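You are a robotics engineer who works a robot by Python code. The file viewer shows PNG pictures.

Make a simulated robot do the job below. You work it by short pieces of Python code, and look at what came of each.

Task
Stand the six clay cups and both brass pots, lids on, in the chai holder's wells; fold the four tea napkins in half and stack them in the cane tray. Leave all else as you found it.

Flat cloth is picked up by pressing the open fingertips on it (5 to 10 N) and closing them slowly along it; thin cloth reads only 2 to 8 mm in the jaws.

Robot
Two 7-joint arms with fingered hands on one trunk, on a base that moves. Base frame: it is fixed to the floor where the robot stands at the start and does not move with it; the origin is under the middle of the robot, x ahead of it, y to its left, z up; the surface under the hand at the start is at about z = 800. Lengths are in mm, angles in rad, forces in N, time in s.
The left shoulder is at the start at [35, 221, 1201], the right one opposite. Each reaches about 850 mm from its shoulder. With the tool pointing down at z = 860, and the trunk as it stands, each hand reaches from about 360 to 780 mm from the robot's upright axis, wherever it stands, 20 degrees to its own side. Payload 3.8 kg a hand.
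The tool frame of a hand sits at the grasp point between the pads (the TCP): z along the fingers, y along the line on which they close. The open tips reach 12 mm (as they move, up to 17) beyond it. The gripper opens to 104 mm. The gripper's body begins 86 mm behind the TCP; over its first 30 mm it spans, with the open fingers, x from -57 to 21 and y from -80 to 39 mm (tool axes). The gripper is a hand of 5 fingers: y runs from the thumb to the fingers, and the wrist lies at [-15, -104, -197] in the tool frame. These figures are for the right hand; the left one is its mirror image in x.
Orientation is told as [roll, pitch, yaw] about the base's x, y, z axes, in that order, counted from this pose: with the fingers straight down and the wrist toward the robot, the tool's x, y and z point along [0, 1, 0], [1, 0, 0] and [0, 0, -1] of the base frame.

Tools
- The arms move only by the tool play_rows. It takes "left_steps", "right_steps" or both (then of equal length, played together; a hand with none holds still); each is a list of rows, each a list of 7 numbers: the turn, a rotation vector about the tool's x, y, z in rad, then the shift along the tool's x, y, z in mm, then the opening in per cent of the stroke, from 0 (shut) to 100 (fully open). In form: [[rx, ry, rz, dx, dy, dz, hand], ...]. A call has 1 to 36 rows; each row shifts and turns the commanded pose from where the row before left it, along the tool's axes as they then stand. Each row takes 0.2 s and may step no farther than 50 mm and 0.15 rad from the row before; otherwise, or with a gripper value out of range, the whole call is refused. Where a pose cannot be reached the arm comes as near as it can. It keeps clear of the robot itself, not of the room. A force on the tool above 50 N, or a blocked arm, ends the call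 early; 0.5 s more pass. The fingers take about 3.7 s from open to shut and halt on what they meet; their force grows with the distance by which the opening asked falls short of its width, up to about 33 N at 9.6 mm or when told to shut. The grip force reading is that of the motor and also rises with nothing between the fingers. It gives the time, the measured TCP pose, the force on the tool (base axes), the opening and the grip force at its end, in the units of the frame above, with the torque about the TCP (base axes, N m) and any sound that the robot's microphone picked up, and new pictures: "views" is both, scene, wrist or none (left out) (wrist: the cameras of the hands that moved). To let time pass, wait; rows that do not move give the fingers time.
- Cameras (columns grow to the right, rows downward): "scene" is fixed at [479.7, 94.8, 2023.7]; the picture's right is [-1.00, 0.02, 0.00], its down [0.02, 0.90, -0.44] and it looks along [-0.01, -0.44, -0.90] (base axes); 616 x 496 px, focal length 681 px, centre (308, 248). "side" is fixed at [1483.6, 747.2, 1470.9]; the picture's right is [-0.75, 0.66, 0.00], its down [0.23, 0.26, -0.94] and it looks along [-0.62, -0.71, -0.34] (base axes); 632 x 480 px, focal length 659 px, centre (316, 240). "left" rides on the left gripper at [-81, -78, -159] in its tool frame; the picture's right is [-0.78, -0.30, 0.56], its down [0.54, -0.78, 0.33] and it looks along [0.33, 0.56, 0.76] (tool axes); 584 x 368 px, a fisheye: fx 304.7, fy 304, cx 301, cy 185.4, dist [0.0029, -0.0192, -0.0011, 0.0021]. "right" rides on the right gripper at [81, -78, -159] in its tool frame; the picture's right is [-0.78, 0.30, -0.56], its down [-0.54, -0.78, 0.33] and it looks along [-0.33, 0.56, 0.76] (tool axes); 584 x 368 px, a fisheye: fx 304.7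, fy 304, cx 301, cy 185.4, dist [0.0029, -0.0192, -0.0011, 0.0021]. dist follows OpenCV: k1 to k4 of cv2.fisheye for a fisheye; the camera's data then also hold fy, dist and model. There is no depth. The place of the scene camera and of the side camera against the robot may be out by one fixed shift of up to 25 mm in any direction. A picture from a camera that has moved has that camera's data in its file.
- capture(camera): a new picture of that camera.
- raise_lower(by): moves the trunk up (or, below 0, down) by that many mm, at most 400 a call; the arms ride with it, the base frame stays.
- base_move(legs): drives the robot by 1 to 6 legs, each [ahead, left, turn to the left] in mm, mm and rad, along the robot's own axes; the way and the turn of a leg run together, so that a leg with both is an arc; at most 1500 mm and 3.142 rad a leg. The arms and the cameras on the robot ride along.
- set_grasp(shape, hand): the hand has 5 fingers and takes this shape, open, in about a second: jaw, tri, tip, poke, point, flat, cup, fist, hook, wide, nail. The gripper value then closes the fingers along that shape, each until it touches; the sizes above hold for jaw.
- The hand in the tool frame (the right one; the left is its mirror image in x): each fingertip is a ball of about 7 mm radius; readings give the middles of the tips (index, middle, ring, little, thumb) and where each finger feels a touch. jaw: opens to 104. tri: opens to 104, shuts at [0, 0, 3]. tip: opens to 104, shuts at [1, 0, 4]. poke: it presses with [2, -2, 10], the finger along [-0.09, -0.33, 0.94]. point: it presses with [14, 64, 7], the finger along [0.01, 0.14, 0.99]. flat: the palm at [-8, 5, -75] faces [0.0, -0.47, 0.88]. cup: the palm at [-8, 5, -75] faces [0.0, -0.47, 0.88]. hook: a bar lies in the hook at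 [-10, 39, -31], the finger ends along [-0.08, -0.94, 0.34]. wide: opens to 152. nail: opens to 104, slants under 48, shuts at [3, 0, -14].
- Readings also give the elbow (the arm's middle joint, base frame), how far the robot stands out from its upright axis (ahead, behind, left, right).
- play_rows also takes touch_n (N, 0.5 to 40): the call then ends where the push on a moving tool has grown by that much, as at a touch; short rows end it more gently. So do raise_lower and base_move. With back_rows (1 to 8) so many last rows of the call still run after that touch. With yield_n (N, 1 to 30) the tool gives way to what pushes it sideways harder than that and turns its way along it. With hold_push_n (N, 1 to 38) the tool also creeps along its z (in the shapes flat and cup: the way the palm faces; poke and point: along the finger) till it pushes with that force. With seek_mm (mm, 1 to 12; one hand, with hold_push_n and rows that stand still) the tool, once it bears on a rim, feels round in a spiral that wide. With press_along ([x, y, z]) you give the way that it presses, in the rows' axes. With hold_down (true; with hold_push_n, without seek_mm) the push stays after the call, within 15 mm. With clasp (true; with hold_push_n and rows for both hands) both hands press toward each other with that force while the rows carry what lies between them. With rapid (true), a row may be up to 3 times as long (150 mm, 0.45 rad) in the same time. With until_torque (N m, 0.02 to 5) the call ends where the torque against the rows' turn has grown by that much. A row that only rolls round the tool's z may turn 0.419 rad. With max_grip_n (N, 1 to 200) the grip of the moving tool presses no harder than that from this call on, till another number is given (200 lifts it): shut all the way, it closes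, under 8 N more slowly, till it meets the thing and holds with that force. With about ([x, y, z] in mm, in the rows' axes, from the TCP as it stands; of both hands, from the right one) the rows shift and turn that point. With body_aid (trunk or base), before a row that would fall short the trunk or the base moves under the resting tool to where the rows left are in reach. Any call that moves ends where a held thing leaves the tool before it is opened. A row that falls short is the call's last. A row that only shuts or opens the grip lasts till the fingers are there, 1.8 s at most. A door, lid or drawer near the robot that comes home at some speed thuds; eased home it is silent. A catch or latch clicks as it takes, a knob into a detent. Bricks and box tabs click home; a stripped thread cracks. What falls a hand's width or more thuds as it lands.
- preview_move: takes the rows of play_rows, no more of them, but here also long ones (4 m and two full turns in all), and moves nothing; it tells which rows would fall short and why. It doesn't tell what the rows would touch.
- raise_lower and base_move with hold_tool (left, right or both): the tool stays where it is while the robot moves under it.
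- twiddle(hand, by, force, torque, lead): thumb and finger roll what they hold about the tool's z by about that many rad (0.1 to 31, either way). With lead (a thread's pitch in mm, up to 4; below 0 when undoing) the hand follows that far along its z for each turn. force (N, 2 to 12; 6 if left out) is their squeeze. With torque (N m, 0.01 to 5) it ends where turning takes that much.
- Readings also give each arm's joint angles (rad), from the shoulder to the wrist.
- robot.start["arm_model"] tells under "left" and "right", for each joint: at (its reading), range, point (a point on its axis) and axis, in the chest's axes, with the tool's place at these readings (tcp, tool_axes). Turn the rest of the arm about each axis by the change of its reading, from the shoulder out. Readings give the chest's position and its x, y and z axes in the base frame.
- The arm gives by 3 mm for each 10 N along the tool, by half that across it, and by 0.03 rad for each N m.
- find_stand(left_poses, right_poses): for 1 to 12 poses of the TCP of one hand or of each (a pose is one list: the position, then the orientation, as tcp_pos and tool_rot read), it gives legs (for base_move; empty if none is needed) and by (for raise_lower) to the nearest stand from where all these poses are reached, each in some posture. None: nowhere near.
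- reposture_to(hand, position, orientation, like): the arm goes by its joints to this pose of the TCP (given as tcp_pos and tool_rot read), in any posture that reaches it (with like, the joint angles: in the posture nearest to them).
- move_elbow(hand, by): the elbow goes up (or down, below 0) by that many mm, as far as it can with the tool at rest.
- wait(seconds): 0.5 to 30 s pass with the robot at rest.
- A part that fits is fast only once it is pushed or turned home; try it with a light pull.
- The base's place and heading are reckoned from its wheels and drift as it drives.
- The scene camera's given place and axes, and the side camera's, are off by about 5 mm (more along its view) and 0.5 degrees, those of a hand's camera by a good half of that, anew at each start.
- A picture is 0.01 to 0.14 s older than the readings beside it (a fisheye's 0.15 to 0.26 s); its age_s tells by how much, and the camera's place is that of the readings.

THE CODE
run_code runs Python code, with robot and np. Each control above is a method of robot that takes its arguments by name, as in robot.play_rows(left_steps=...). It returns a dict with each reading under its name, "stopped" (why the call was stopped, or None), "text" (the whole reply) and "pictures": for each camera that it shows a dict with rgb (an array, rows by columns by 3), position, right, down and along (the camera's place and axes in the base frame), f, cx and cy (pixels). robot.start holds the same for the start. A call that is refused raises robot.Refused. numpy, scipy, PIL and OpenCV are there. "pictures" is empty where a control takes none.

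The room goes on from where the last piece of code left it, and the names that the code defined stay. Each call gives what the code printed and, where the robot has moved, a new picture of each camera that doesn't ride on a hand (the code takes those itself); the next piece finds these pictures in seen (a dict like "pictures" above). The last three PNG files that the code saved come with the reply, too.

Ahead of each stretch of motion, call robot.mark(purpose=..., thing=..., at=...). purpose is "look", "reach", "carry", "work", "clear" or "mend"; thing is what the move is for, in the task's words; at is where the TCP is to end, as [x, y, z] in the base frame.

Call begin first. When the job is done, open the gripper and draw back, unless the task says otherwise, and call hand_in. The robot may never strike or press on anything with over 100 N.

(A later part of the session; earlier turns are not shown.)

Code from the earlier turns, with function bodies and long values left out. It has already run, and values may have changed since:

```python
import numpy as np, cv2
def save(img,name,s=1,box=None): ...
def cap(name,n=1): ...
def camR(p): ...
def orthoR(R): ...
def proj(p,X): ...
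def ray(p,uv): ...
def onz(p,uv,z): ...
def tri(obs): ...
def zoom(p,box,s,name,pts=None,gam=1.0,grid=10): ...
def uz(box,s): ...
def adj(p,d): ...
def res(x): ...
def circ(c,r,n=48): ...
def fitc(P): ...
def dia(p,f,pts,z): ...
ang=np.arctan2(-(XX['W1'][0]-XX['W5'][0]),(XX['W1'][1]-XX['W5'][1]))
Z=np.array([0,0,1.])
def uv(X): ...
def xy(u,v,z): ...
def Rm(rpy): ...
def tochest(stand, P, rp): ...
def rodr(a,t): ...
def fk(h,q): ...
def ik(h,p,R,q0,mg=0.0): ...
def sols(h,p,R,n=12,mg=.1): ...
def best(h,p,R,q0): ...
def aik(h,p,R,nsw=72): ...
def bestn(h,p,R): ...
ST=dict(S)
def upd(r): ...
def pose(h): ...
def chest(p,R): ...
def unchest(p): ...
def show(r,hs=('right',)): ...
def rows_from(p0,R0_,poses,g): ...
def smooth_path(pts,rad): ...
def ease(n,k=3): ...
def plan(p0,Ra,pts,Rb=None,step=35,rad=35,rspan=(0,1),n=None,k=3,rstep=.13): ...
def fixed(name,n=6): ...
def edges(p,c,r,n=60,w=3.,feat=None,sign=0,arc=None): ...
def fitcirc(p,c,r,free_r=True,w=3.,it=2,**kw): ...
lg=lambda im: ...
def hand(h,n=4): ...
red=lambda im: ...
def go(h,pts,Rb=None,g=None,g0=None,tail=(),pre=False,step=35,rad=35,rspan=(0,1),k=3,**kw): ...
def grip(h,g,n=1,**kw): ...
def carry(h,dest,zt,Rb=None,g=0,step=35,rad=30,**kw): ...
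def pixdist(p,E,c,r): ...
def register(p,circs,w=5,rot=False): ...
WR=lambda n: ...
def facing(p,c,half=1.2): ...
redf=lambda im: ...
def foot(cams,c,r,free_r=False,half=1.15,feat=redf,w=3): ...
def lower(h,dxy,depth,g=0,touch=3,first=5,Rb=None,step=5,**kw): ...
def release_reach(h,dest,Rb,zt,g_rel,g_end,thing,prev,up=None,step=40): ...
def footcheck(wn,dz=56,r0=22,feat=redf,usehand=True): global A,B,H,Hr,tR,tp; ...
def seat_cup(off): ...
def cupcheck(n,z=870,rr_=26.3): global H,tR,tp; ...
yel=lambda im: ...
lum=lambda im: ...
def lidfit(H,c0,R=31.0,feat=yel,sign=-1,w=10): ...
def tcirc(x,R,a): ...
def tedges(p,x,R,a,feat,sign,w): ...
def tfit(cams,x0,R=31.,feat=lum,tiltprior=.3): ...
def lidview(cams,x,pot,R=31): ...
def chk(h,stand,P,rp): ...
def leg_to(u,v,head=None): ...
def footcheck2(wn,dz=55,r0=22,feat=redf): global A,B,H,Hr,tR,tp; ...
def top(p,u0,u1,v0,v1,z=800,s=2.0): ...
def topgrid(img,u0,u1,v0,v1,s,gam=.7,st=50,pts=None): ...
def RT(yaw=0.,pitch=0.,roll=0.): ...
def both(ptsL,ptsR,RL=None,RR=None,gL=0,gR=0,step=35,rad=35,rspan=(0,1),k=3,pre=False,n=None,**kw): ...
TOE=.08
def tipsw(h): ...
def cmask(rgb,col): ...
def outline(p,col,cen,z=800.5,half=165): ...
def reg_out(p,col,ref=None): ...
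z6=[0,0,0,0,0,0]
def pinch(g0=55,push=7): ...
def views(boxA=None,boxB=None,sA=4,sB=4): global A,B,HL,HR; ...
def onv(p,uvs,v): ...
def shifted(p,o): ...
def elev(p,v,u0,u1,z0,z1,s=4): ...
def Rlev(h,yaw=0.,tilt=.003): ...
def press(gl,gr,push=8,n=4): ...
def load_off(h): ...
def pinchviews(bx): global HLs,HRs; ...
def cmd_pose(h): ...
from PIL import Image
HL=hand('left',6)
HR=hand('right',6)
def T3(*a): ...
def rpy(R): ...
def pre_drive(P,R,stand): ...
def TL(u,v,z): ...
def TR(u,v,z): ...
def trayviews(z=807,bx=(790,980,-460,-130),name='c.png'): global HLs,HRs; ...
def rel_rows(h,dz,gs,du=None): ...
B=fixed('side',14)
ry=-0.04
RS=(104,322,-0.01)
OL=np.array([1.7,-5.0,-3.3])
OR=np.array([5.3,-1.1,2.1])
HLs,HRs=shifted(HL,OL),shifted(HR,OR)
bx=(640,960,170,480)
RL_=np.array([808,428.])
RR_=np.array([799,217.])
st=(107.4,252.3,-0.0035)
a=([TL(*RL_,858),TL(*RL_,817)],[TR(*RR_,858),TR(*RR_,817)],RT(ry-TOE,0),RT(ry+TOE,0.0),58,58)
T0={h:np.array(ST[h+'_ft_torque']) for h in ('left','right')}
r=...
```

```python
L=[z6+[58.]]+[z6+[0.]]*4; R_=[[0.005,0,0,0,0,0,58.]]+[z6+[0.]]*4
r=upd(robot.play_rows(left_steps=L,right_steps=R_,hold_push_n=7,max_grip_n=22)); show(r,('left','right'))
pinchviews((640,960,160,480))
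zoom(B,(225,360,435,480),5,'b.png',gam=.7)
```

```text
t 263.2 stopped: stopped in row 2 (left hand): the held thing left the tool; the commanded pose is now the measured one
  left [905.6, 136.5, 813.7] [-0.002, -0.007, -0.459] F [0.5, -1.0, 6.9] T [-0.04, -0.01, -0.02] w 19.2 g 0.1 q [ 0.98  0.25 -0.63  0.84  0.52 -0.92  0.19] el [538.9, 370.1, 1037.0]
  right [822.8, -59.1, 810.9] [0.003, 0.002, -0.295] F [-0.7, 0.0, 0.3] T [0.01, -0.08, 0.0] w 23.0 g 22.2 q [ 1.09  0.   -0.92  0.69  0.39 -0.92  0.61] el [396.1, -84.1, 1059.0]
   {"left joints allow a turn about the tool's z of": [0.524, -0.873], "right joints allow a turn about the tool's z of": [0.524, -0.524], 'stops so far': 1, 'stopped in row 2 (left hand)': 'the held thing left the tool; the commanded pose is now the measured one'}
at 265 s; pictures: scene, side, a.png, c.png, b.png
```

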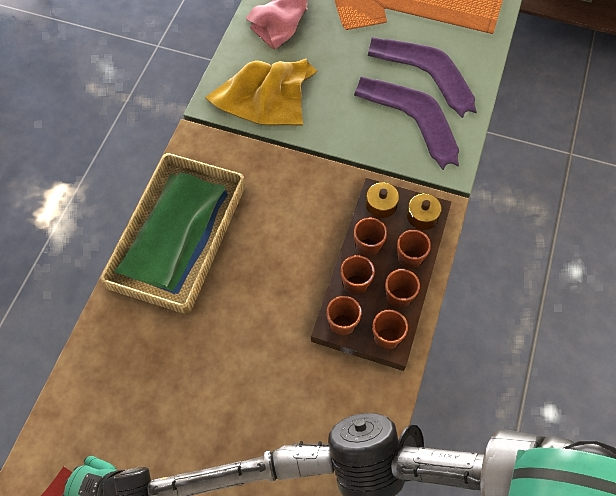

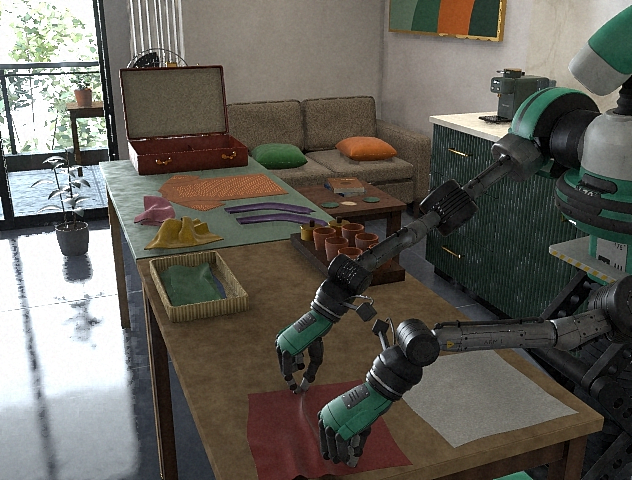

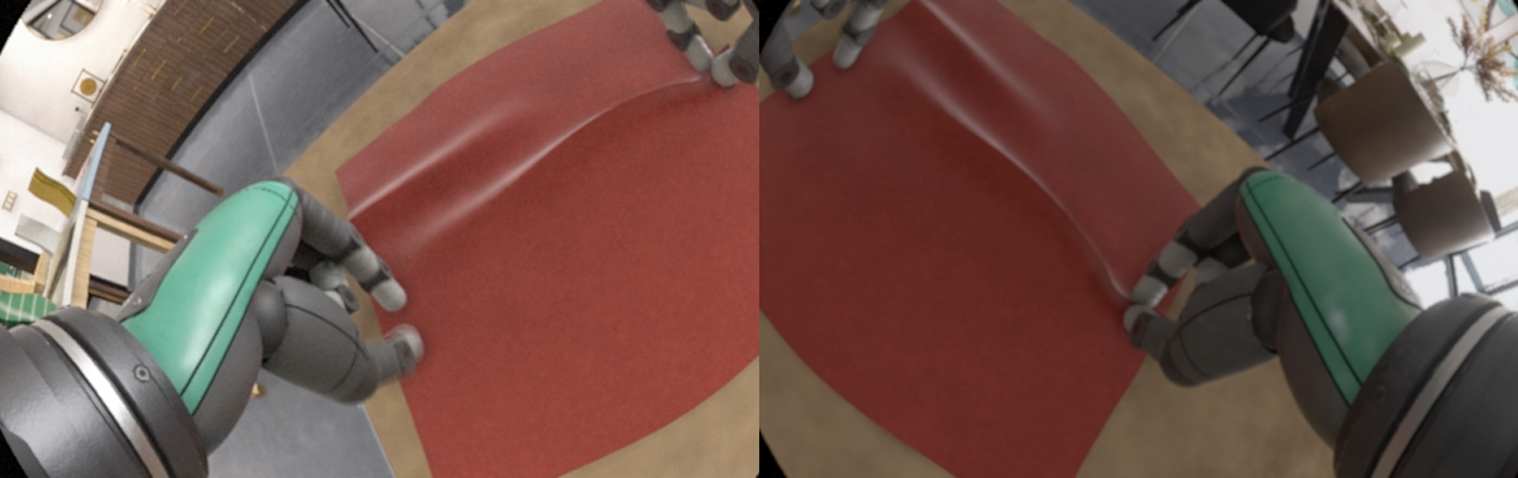

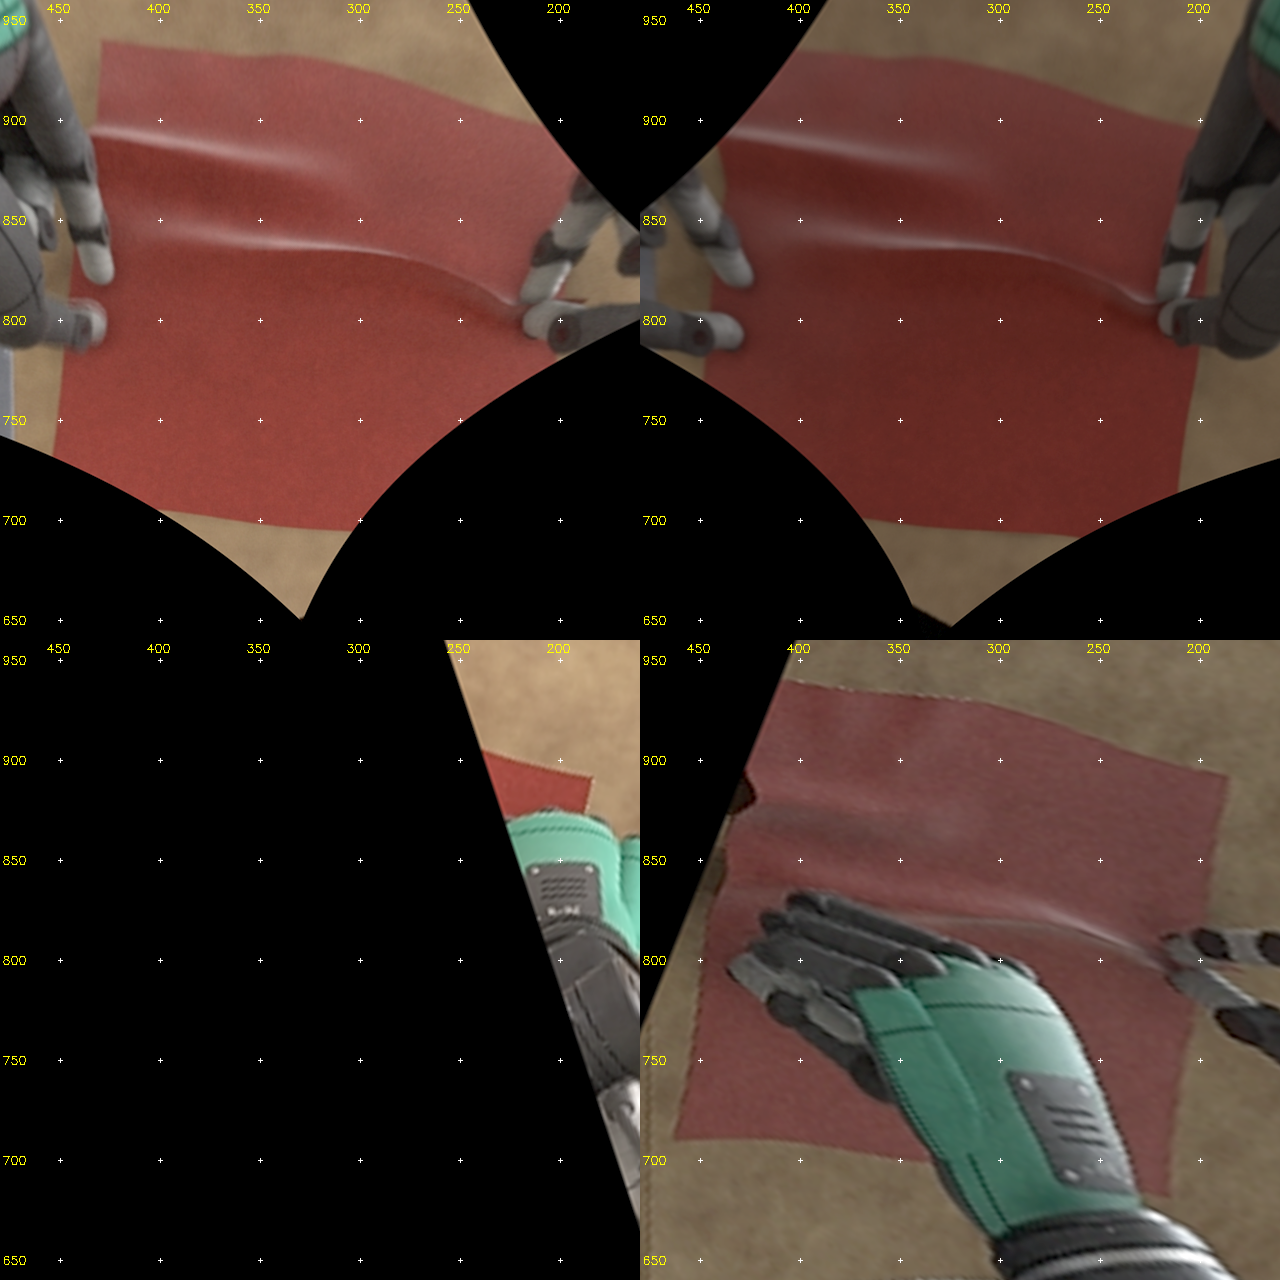

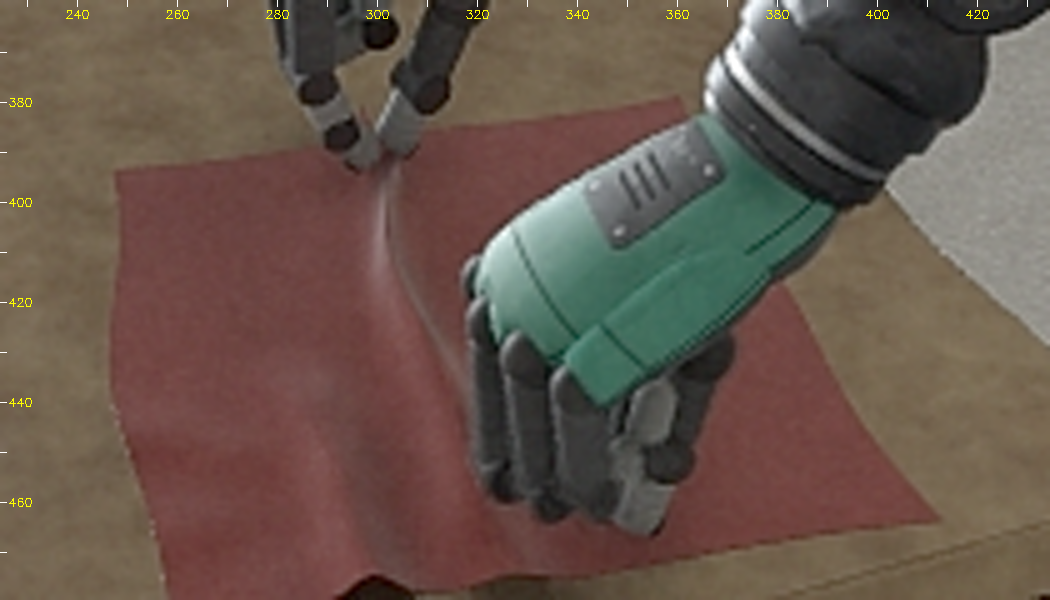

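```python
r=upd(robot.wait(seconds=0.5)); show(r,('left','right'))
print(uv(tipsw('left'))[[0,4]]+OL,uv(tipsw('right'))[[0,4]]+OR, r['left_fingertips'])
print(load_off('left'))
pinchviews((640,960,160,480))
for u_ in (830,845):
    print(u_,go('left',[TL(u_,426,806)],RT(ry-TOE,0),58,pre=True)[:200])
```

```text
t 268.9 stopped: None
  left [902.7, 137.0, 814.9] [-0.004, -0.002, -0.457] F [-5.5, -0.6, 8.1] T [0.04, 0.11, 0.06] w 0.0 g 22.9 q [ 0.98  0.25 -0.63  0.85  0.52 -0.93  0.19] el [538.0, 371.1, 1037.0]
  right [821.6, -58.7, 811.9] [0.005, 0.0, -0.295] F [-0.1, 0.7, 1.2] T [0.01, -0.05, -0.01] w 7.5 g 22.0 q [ 1.09  0.   -0.92  0.7   0.39 -0.93  0.62] el [394.8, -85.1, 1058.0]
   {'left_mean force': [-5.34, -0.62, 8.14], 'right_mean force': [-0.08, 0.59, 1.4], 'stops so far': 1}
[[799.417 422.414 811.002]
 [795.058 429.864 809.064]] [[805.878 219.436 812.006]
 [792.855 217.436 813.199]] [[-4.0, -7.0, 0.6], [9.5, -2.0, -58.3], [25.3, -3.9, -64.9], [36.9, -6.0, -70.0], [2.9, -12.2, 2.5]]
[  5. -15.]
830 every row is in reach
left fingertips at the last pose, as now bent (base frame): [[918.0, 131.0, 804.0], [928.0, 140.0, 863.0], [934.0, 155.0, 869.0], [937.0, 167.0, 874.0], [917.0, 140.0, 801.0]]
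845 left hand would fall short: row 2 (row 2: the arm is stretched; short by 6.0 mm and 0.0 rad; the last pose is in reach with the trunk moved by -100.0 mm; with body_aid the robot looks for a place from
at 272 s; pictures: scene, side, a.png, c.png
```

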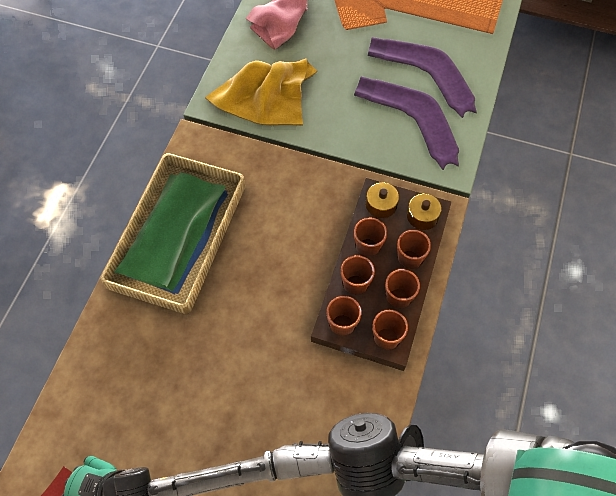

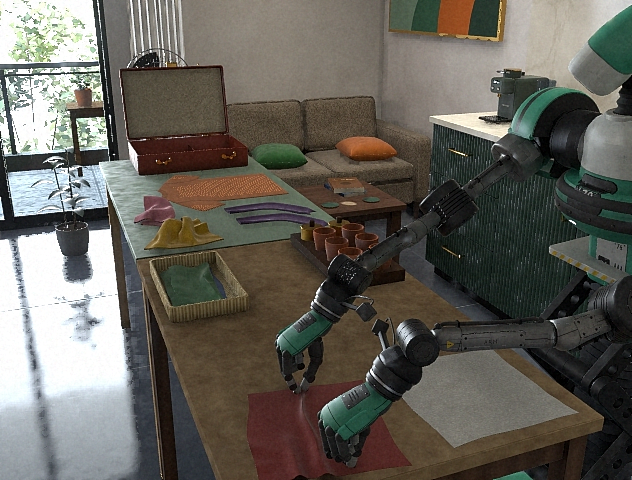

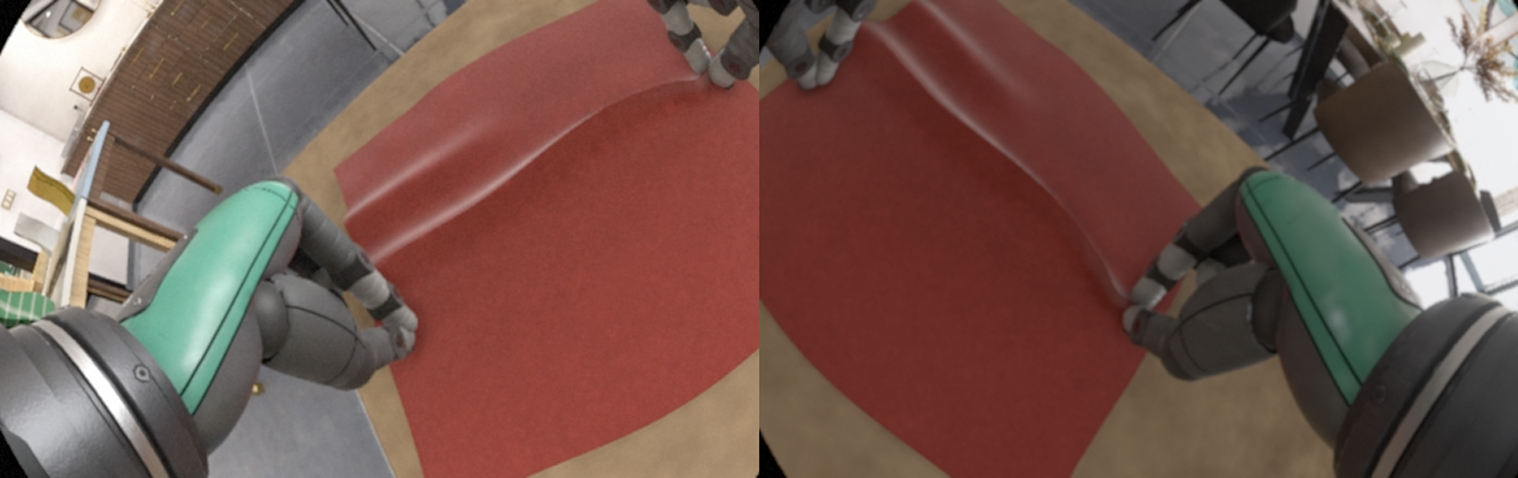

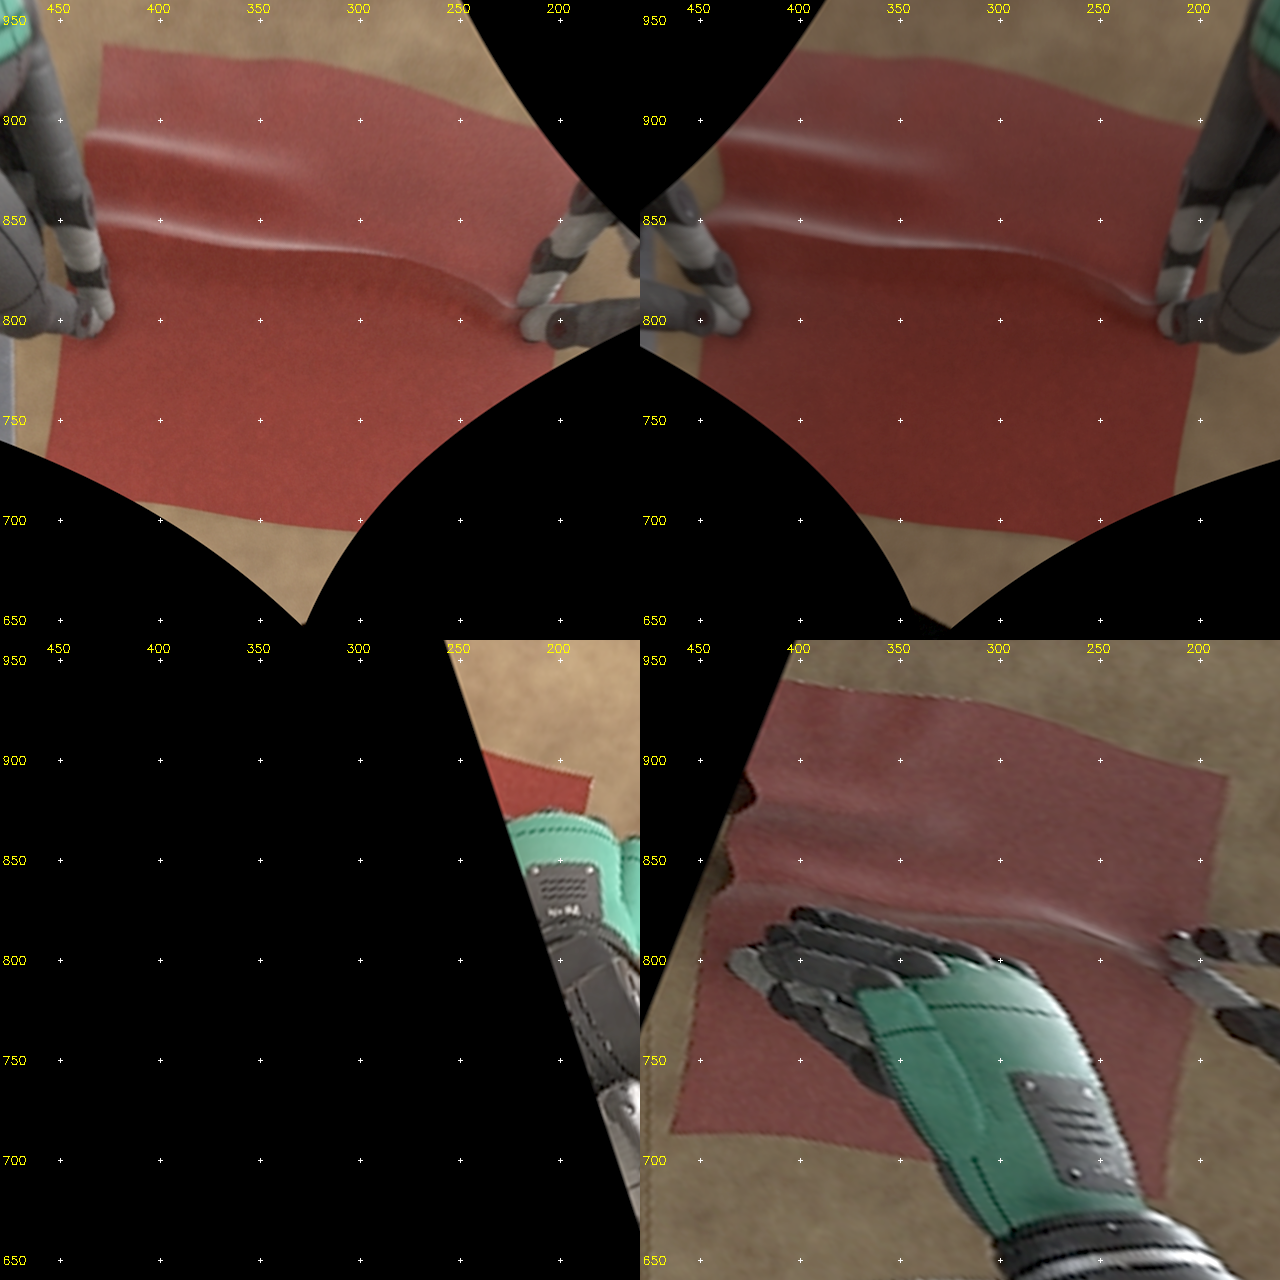

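```python
robot.mark(purpose='mend',thing='red tea napkin',at=[float(x) for x in xy(830,422,811)])
p,R=pose('left')
a=([p+17*Z,TL(830,422,829),TL(830,422,816)],RT(ry-TOE,-0.008),50)
print(go('left',*a,step=5,rad=6,pre=True)[:120])
p_,R_0=pose('left'); ps=plan(p_,R_0,a[0],a[1],step=5,rad=6); n=len(ps); print(n)
gs=[0,0]+[50]*(n-2)
r=upd(robot.play_rows(left_steps=rows_from(p_,R_0,ps,gs)+[z6+[50.]])); show(r,('left','right'))
T0['left']=np.array(ST['left_ft_torque'])
if not r['stopped']:
    r=upd(robot.play_rows(left_steps=[z6+[50.]]*5,hold_push_n=7.5)); show(r,('left',)); print(load_off('left'))
print(uv(tipsw('left'))[[0,4]]+OL)
pinchviews((640,960,160,480))
```

```text
every row is in reach
left fingertips at the last pose, as now bent (base frame): [[917.0, 127.0, 814.0], [928.0, 136.0,
12
t 275.4 stopped: None
  left [924.8, 127.6, 815.7] [0.002, 0.008, -0.459] F [-0.3, -0.1, 1.2] T [-0.04, -0.08, -0.01] w 51.5 g 0.0 q [ 1.11  0.15 -0.62  0.56  0.55 -0.84  0.09] el [551.0, 333.9, 1068.9]
  right [822.5, -58.9, 811.5] [0.003, 0.0, -0.295] F [-1.2, 0.6, 2.6] T [0.05, -0.04, 0.01] w 7.5 g 21.9 q [ 1.09  0.01 -0.92  0.7   0.39 -0.93  0.62] el [394.8, -85.1, 1058.0]
   {"left joints allow a turn about the tool's z of": [0.175, -0.524], 'stops so far': 1}
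t 277.0 stopped: None
  left [925.9, 127.0, 815.1] [0.002, 0.0, -0.457] F [-1.3, 1.2, 6.8] T [-0.12, -0.22, 0.01] w 50.8 g 0.0 q [ 1.11  0.14 -0.62  0.55  0.54 -0.83  0.09] el [551.2, 333.2, 1069.0]
   {'left_mean force': [-0.94, 1.12, 6.71], 'right_mean force': [-0.64, 0.46, 1.9], "left joints allow a turn about the tool's z of": [0.175, -0.524], 'stops so far': 1}
[-2. 26.]
[[864.135 420.247 808.9  ]
 [797.894 427.197 808.099]]
at 278 s; pictures: scene, side, a.png, c.png
```

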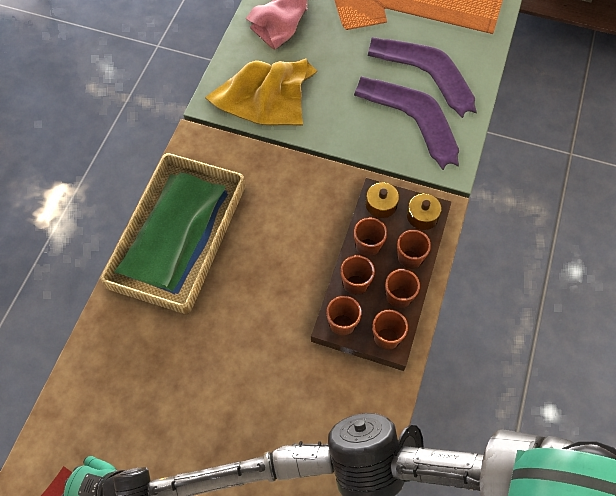

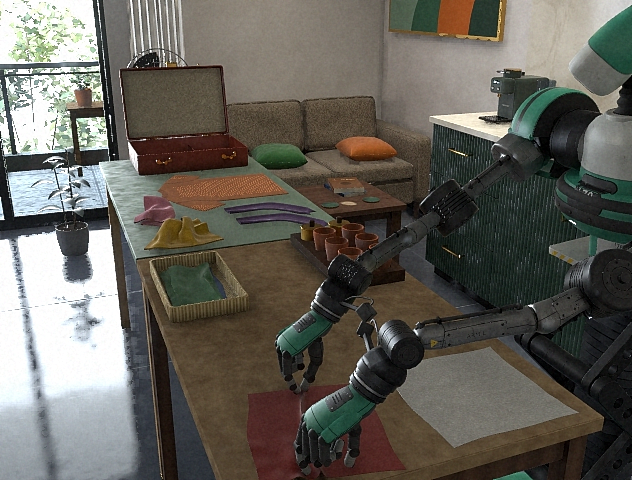

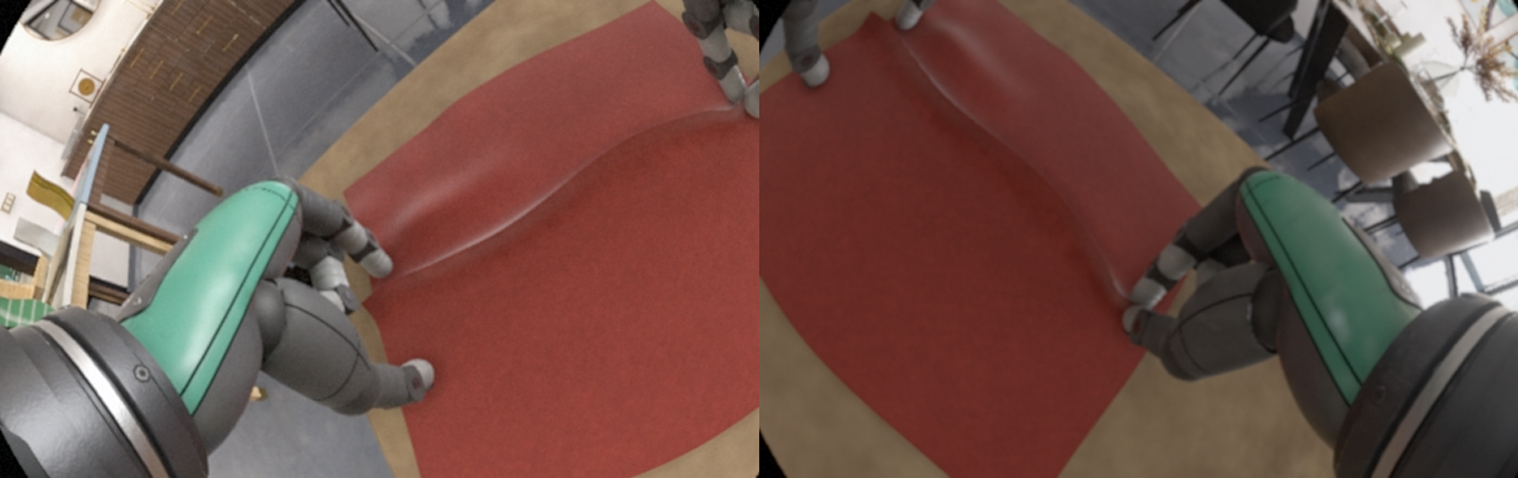

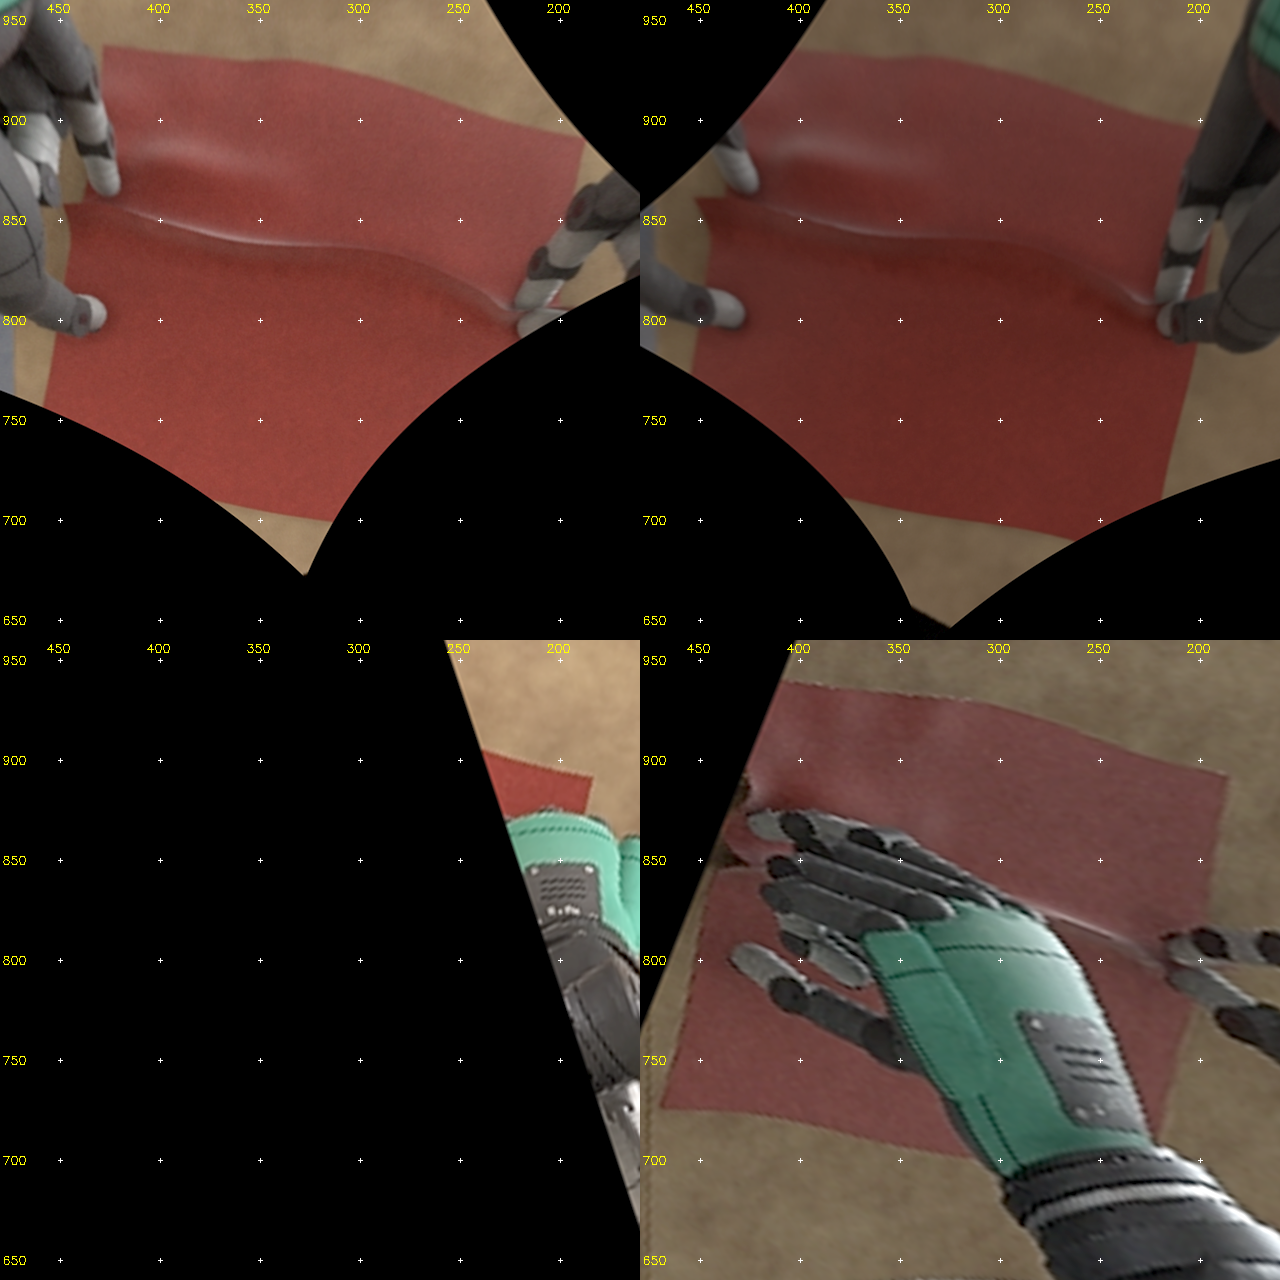

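```python
r=upd(robot.play_rows(left_steps=[z6+[0.]]*4,hold_push_n=6.5,max_grip_n=22)); show(r,('left','right'))
print(uv(tipsw('left'))[[0,4]]+OL)
pinchviews((640,960,160,480))
zoom(B,(225,360,435,480),5,'b.png',gam=.7)
```

```text
t 282.4 stopped: None
  left [925.1, 127.2, 815.2] [0.002, 0.004, -0.459] F [-2.8, 1.6, 6.9] T [-0.11, -0.14, -0.01] w 13.5 g 21.7 q [ 1.12  0.14 -0.62  0.54  0.55 -0.83  0.08] el [551.1, 332.1, 1069.9]
  right [821.6, -58.4, 811.8] [0.003, 0.0, -0.295] F [0.0, 0.1, 1.4] T [0.06, -0.01, 0.02] w 7.5 g 22.1 q [ 1.09  0.   -0.92  0.7   0.39 -0.93  0.62] el [394.8, -85.1, 1058.0]
   {'left_mean force': [-1.36, 0.71, 5.7], 'right_mean force': [-0.53, 0.42, 1.98], "left joints allow a turn about the tool's z of": [0.175, -0.524], 'stops so far': 1}
[[852.913 421.746 808.114]
 [840.387 422.121 812.462]]
at 285 s; pictures: scene, side, a.png, c.png, b.png
```

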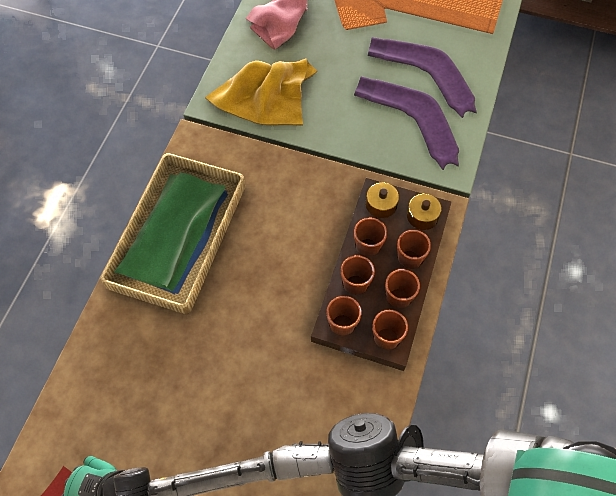

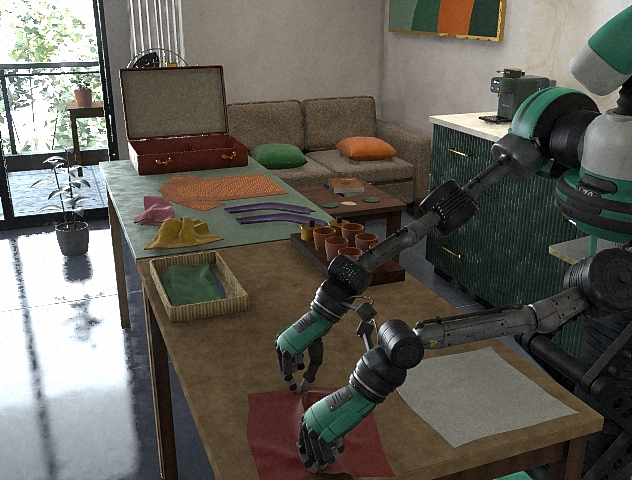

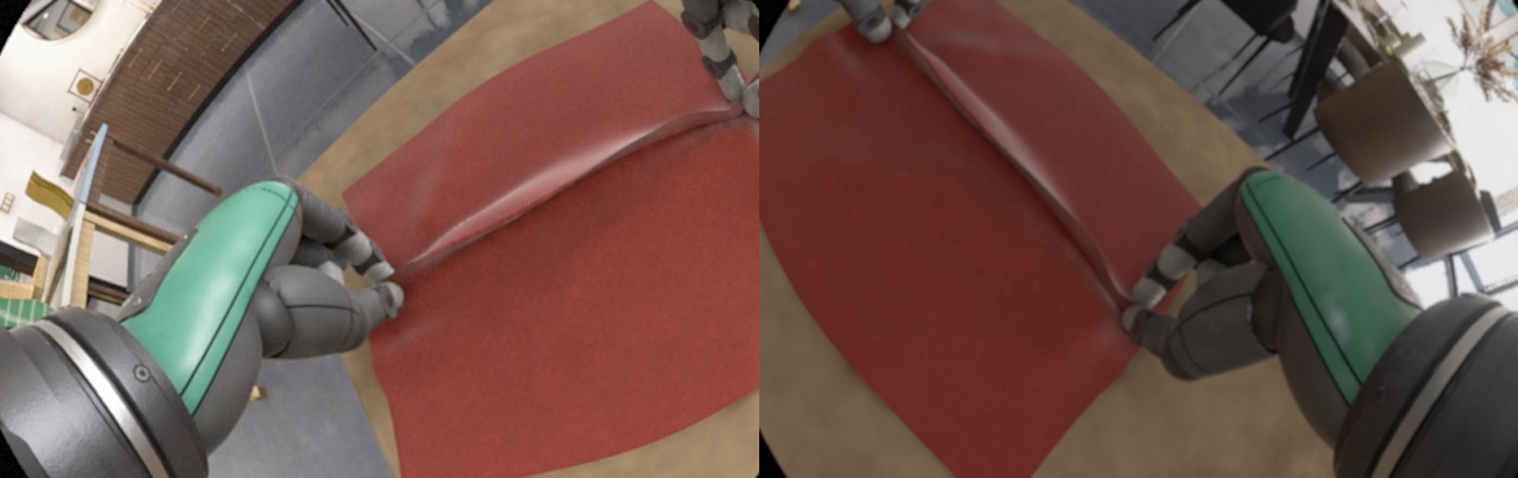

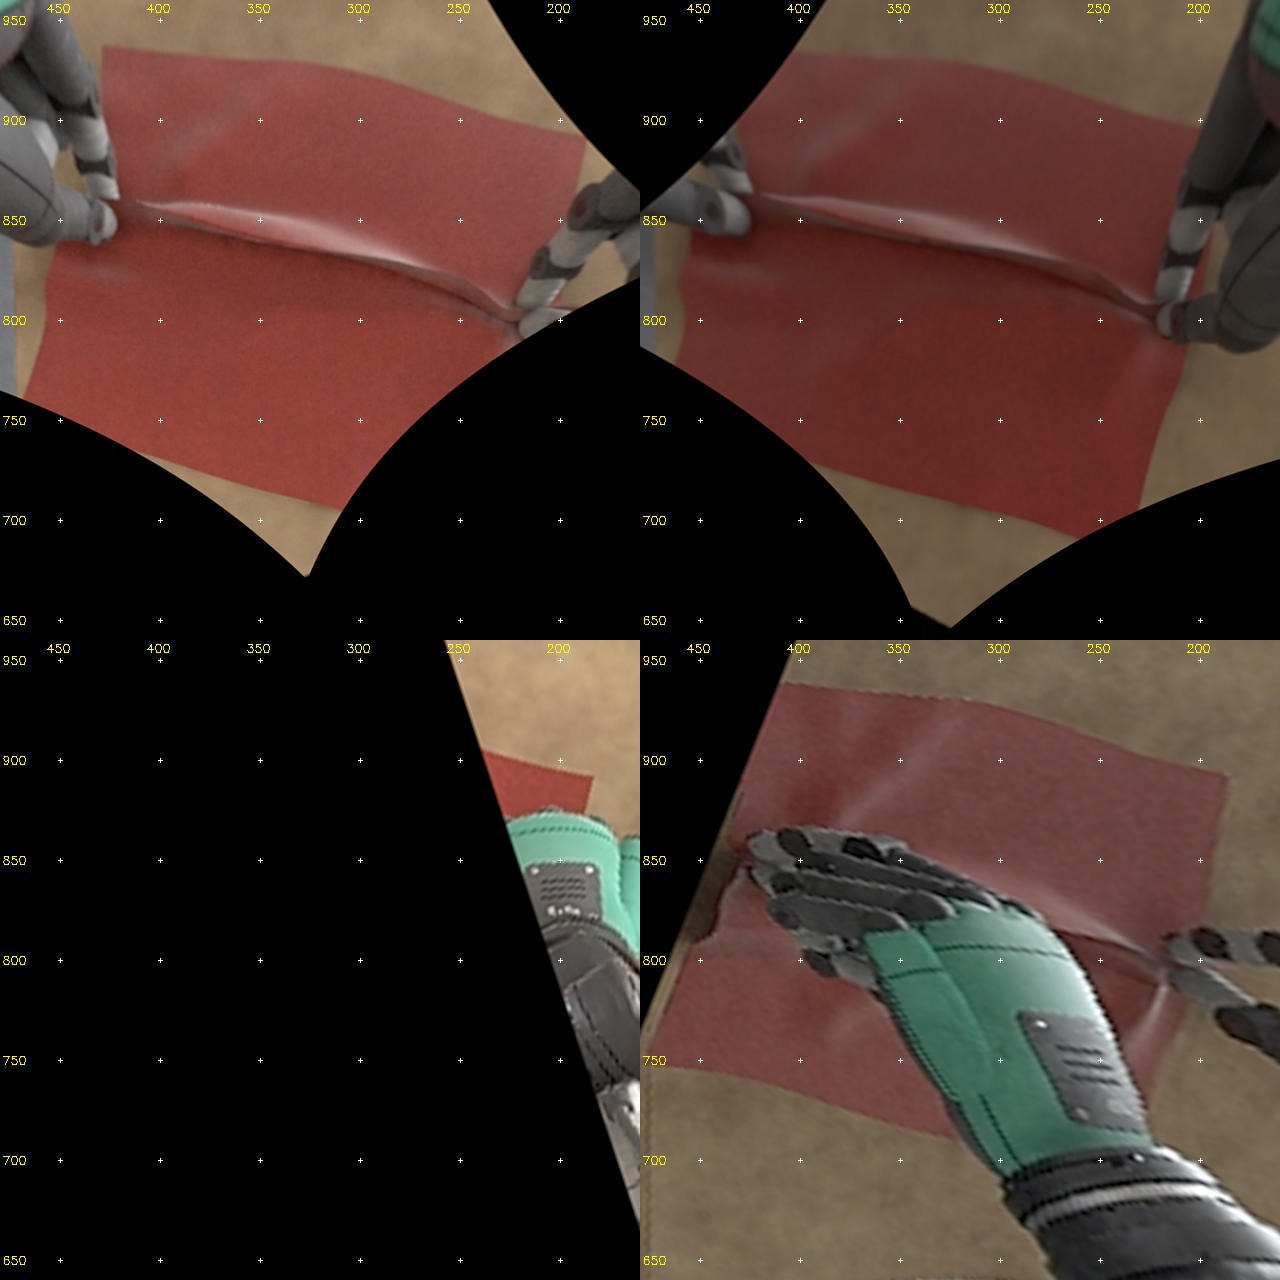

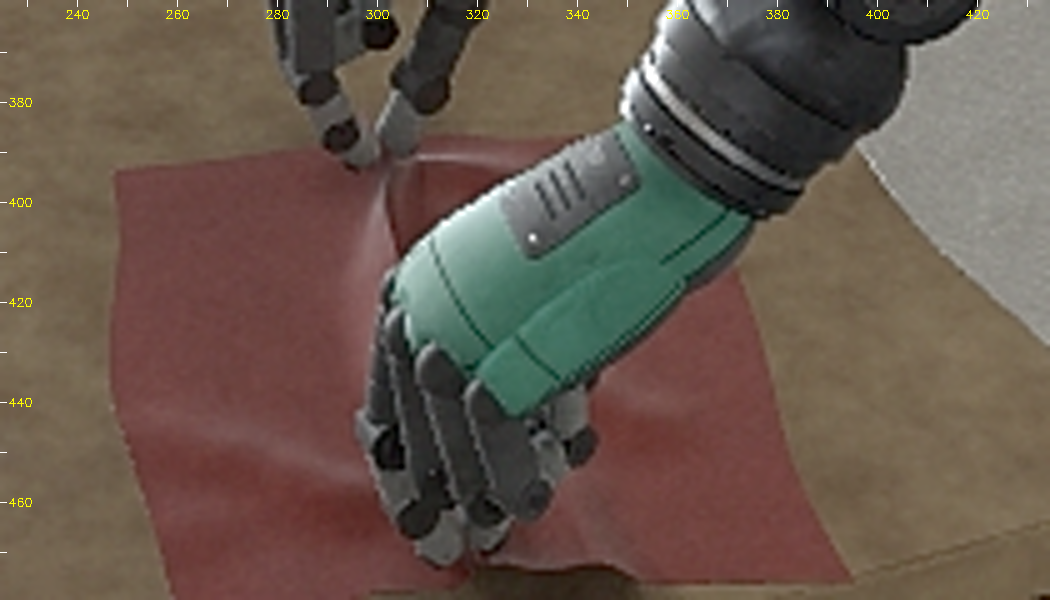

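```python
dz=[1,1,1,1,1.5,2,3,5,7,8]; gs=[0]*10
robot.mark(purpose='work',thing='red tea napkin',at=[float(x) for x in xy(800,322,960)])
r=upd(robot.play_rows(left_steps=rel_rows('left',dz,gs,[0,0,0,0,0,-1,-1,-2,-3,-3]),right_steps=rel_rows('right',[0,0,1,1,1.5,2,3,5,7,8],gs))); show(r,('left','right'))
print(uv(tipsw('left'))[[0,4]]+OL,uv(tipsw('right'))[[0,4]]+OR)
pinchviews((640,960,160,480))
zoom(B,(225,350,435,480),5,'b.png',gam=.7)
```

```text
t 287.0 stopped: None
  left [916.0, 131.6, 842.0] [0.004, 0.01, -0.457] F [-0.5, 0.0, -0.8] T [-0.02, -0.11, 0.01] w 13.2 g 22.2 q [ 1.05  0.22 -0.62  0.79  0.52 -0.97  0.16] el [548.0, 359.2, 1055.0]
  right [822.7, -59.4, 838.9] [0.003, 0.0, -0.295] F [-0.3, 0.2, 0.1] T [-0.02, -0.03, -0.01] w 7.5 g 21.8 q [ 1.1   0.04 -0.9   0.8   0.4  -1.01  0.62] el [393.9, -95.0, 1060.9]
   {"left joints allow a turn about the tool's z of": [0.524, -0.873], "right joints allow a turn about the tool's z of": [0.524, -0.698], 'stops so far': 1}
[[842.848 422.908 834.784]
 [830.346 423.247 839.205]] [[808.016 219.883 838.106]
 [794.126 217.142 840.199]]
at 288 s; pictures: scene, side, a.png, c.png, b.png
```

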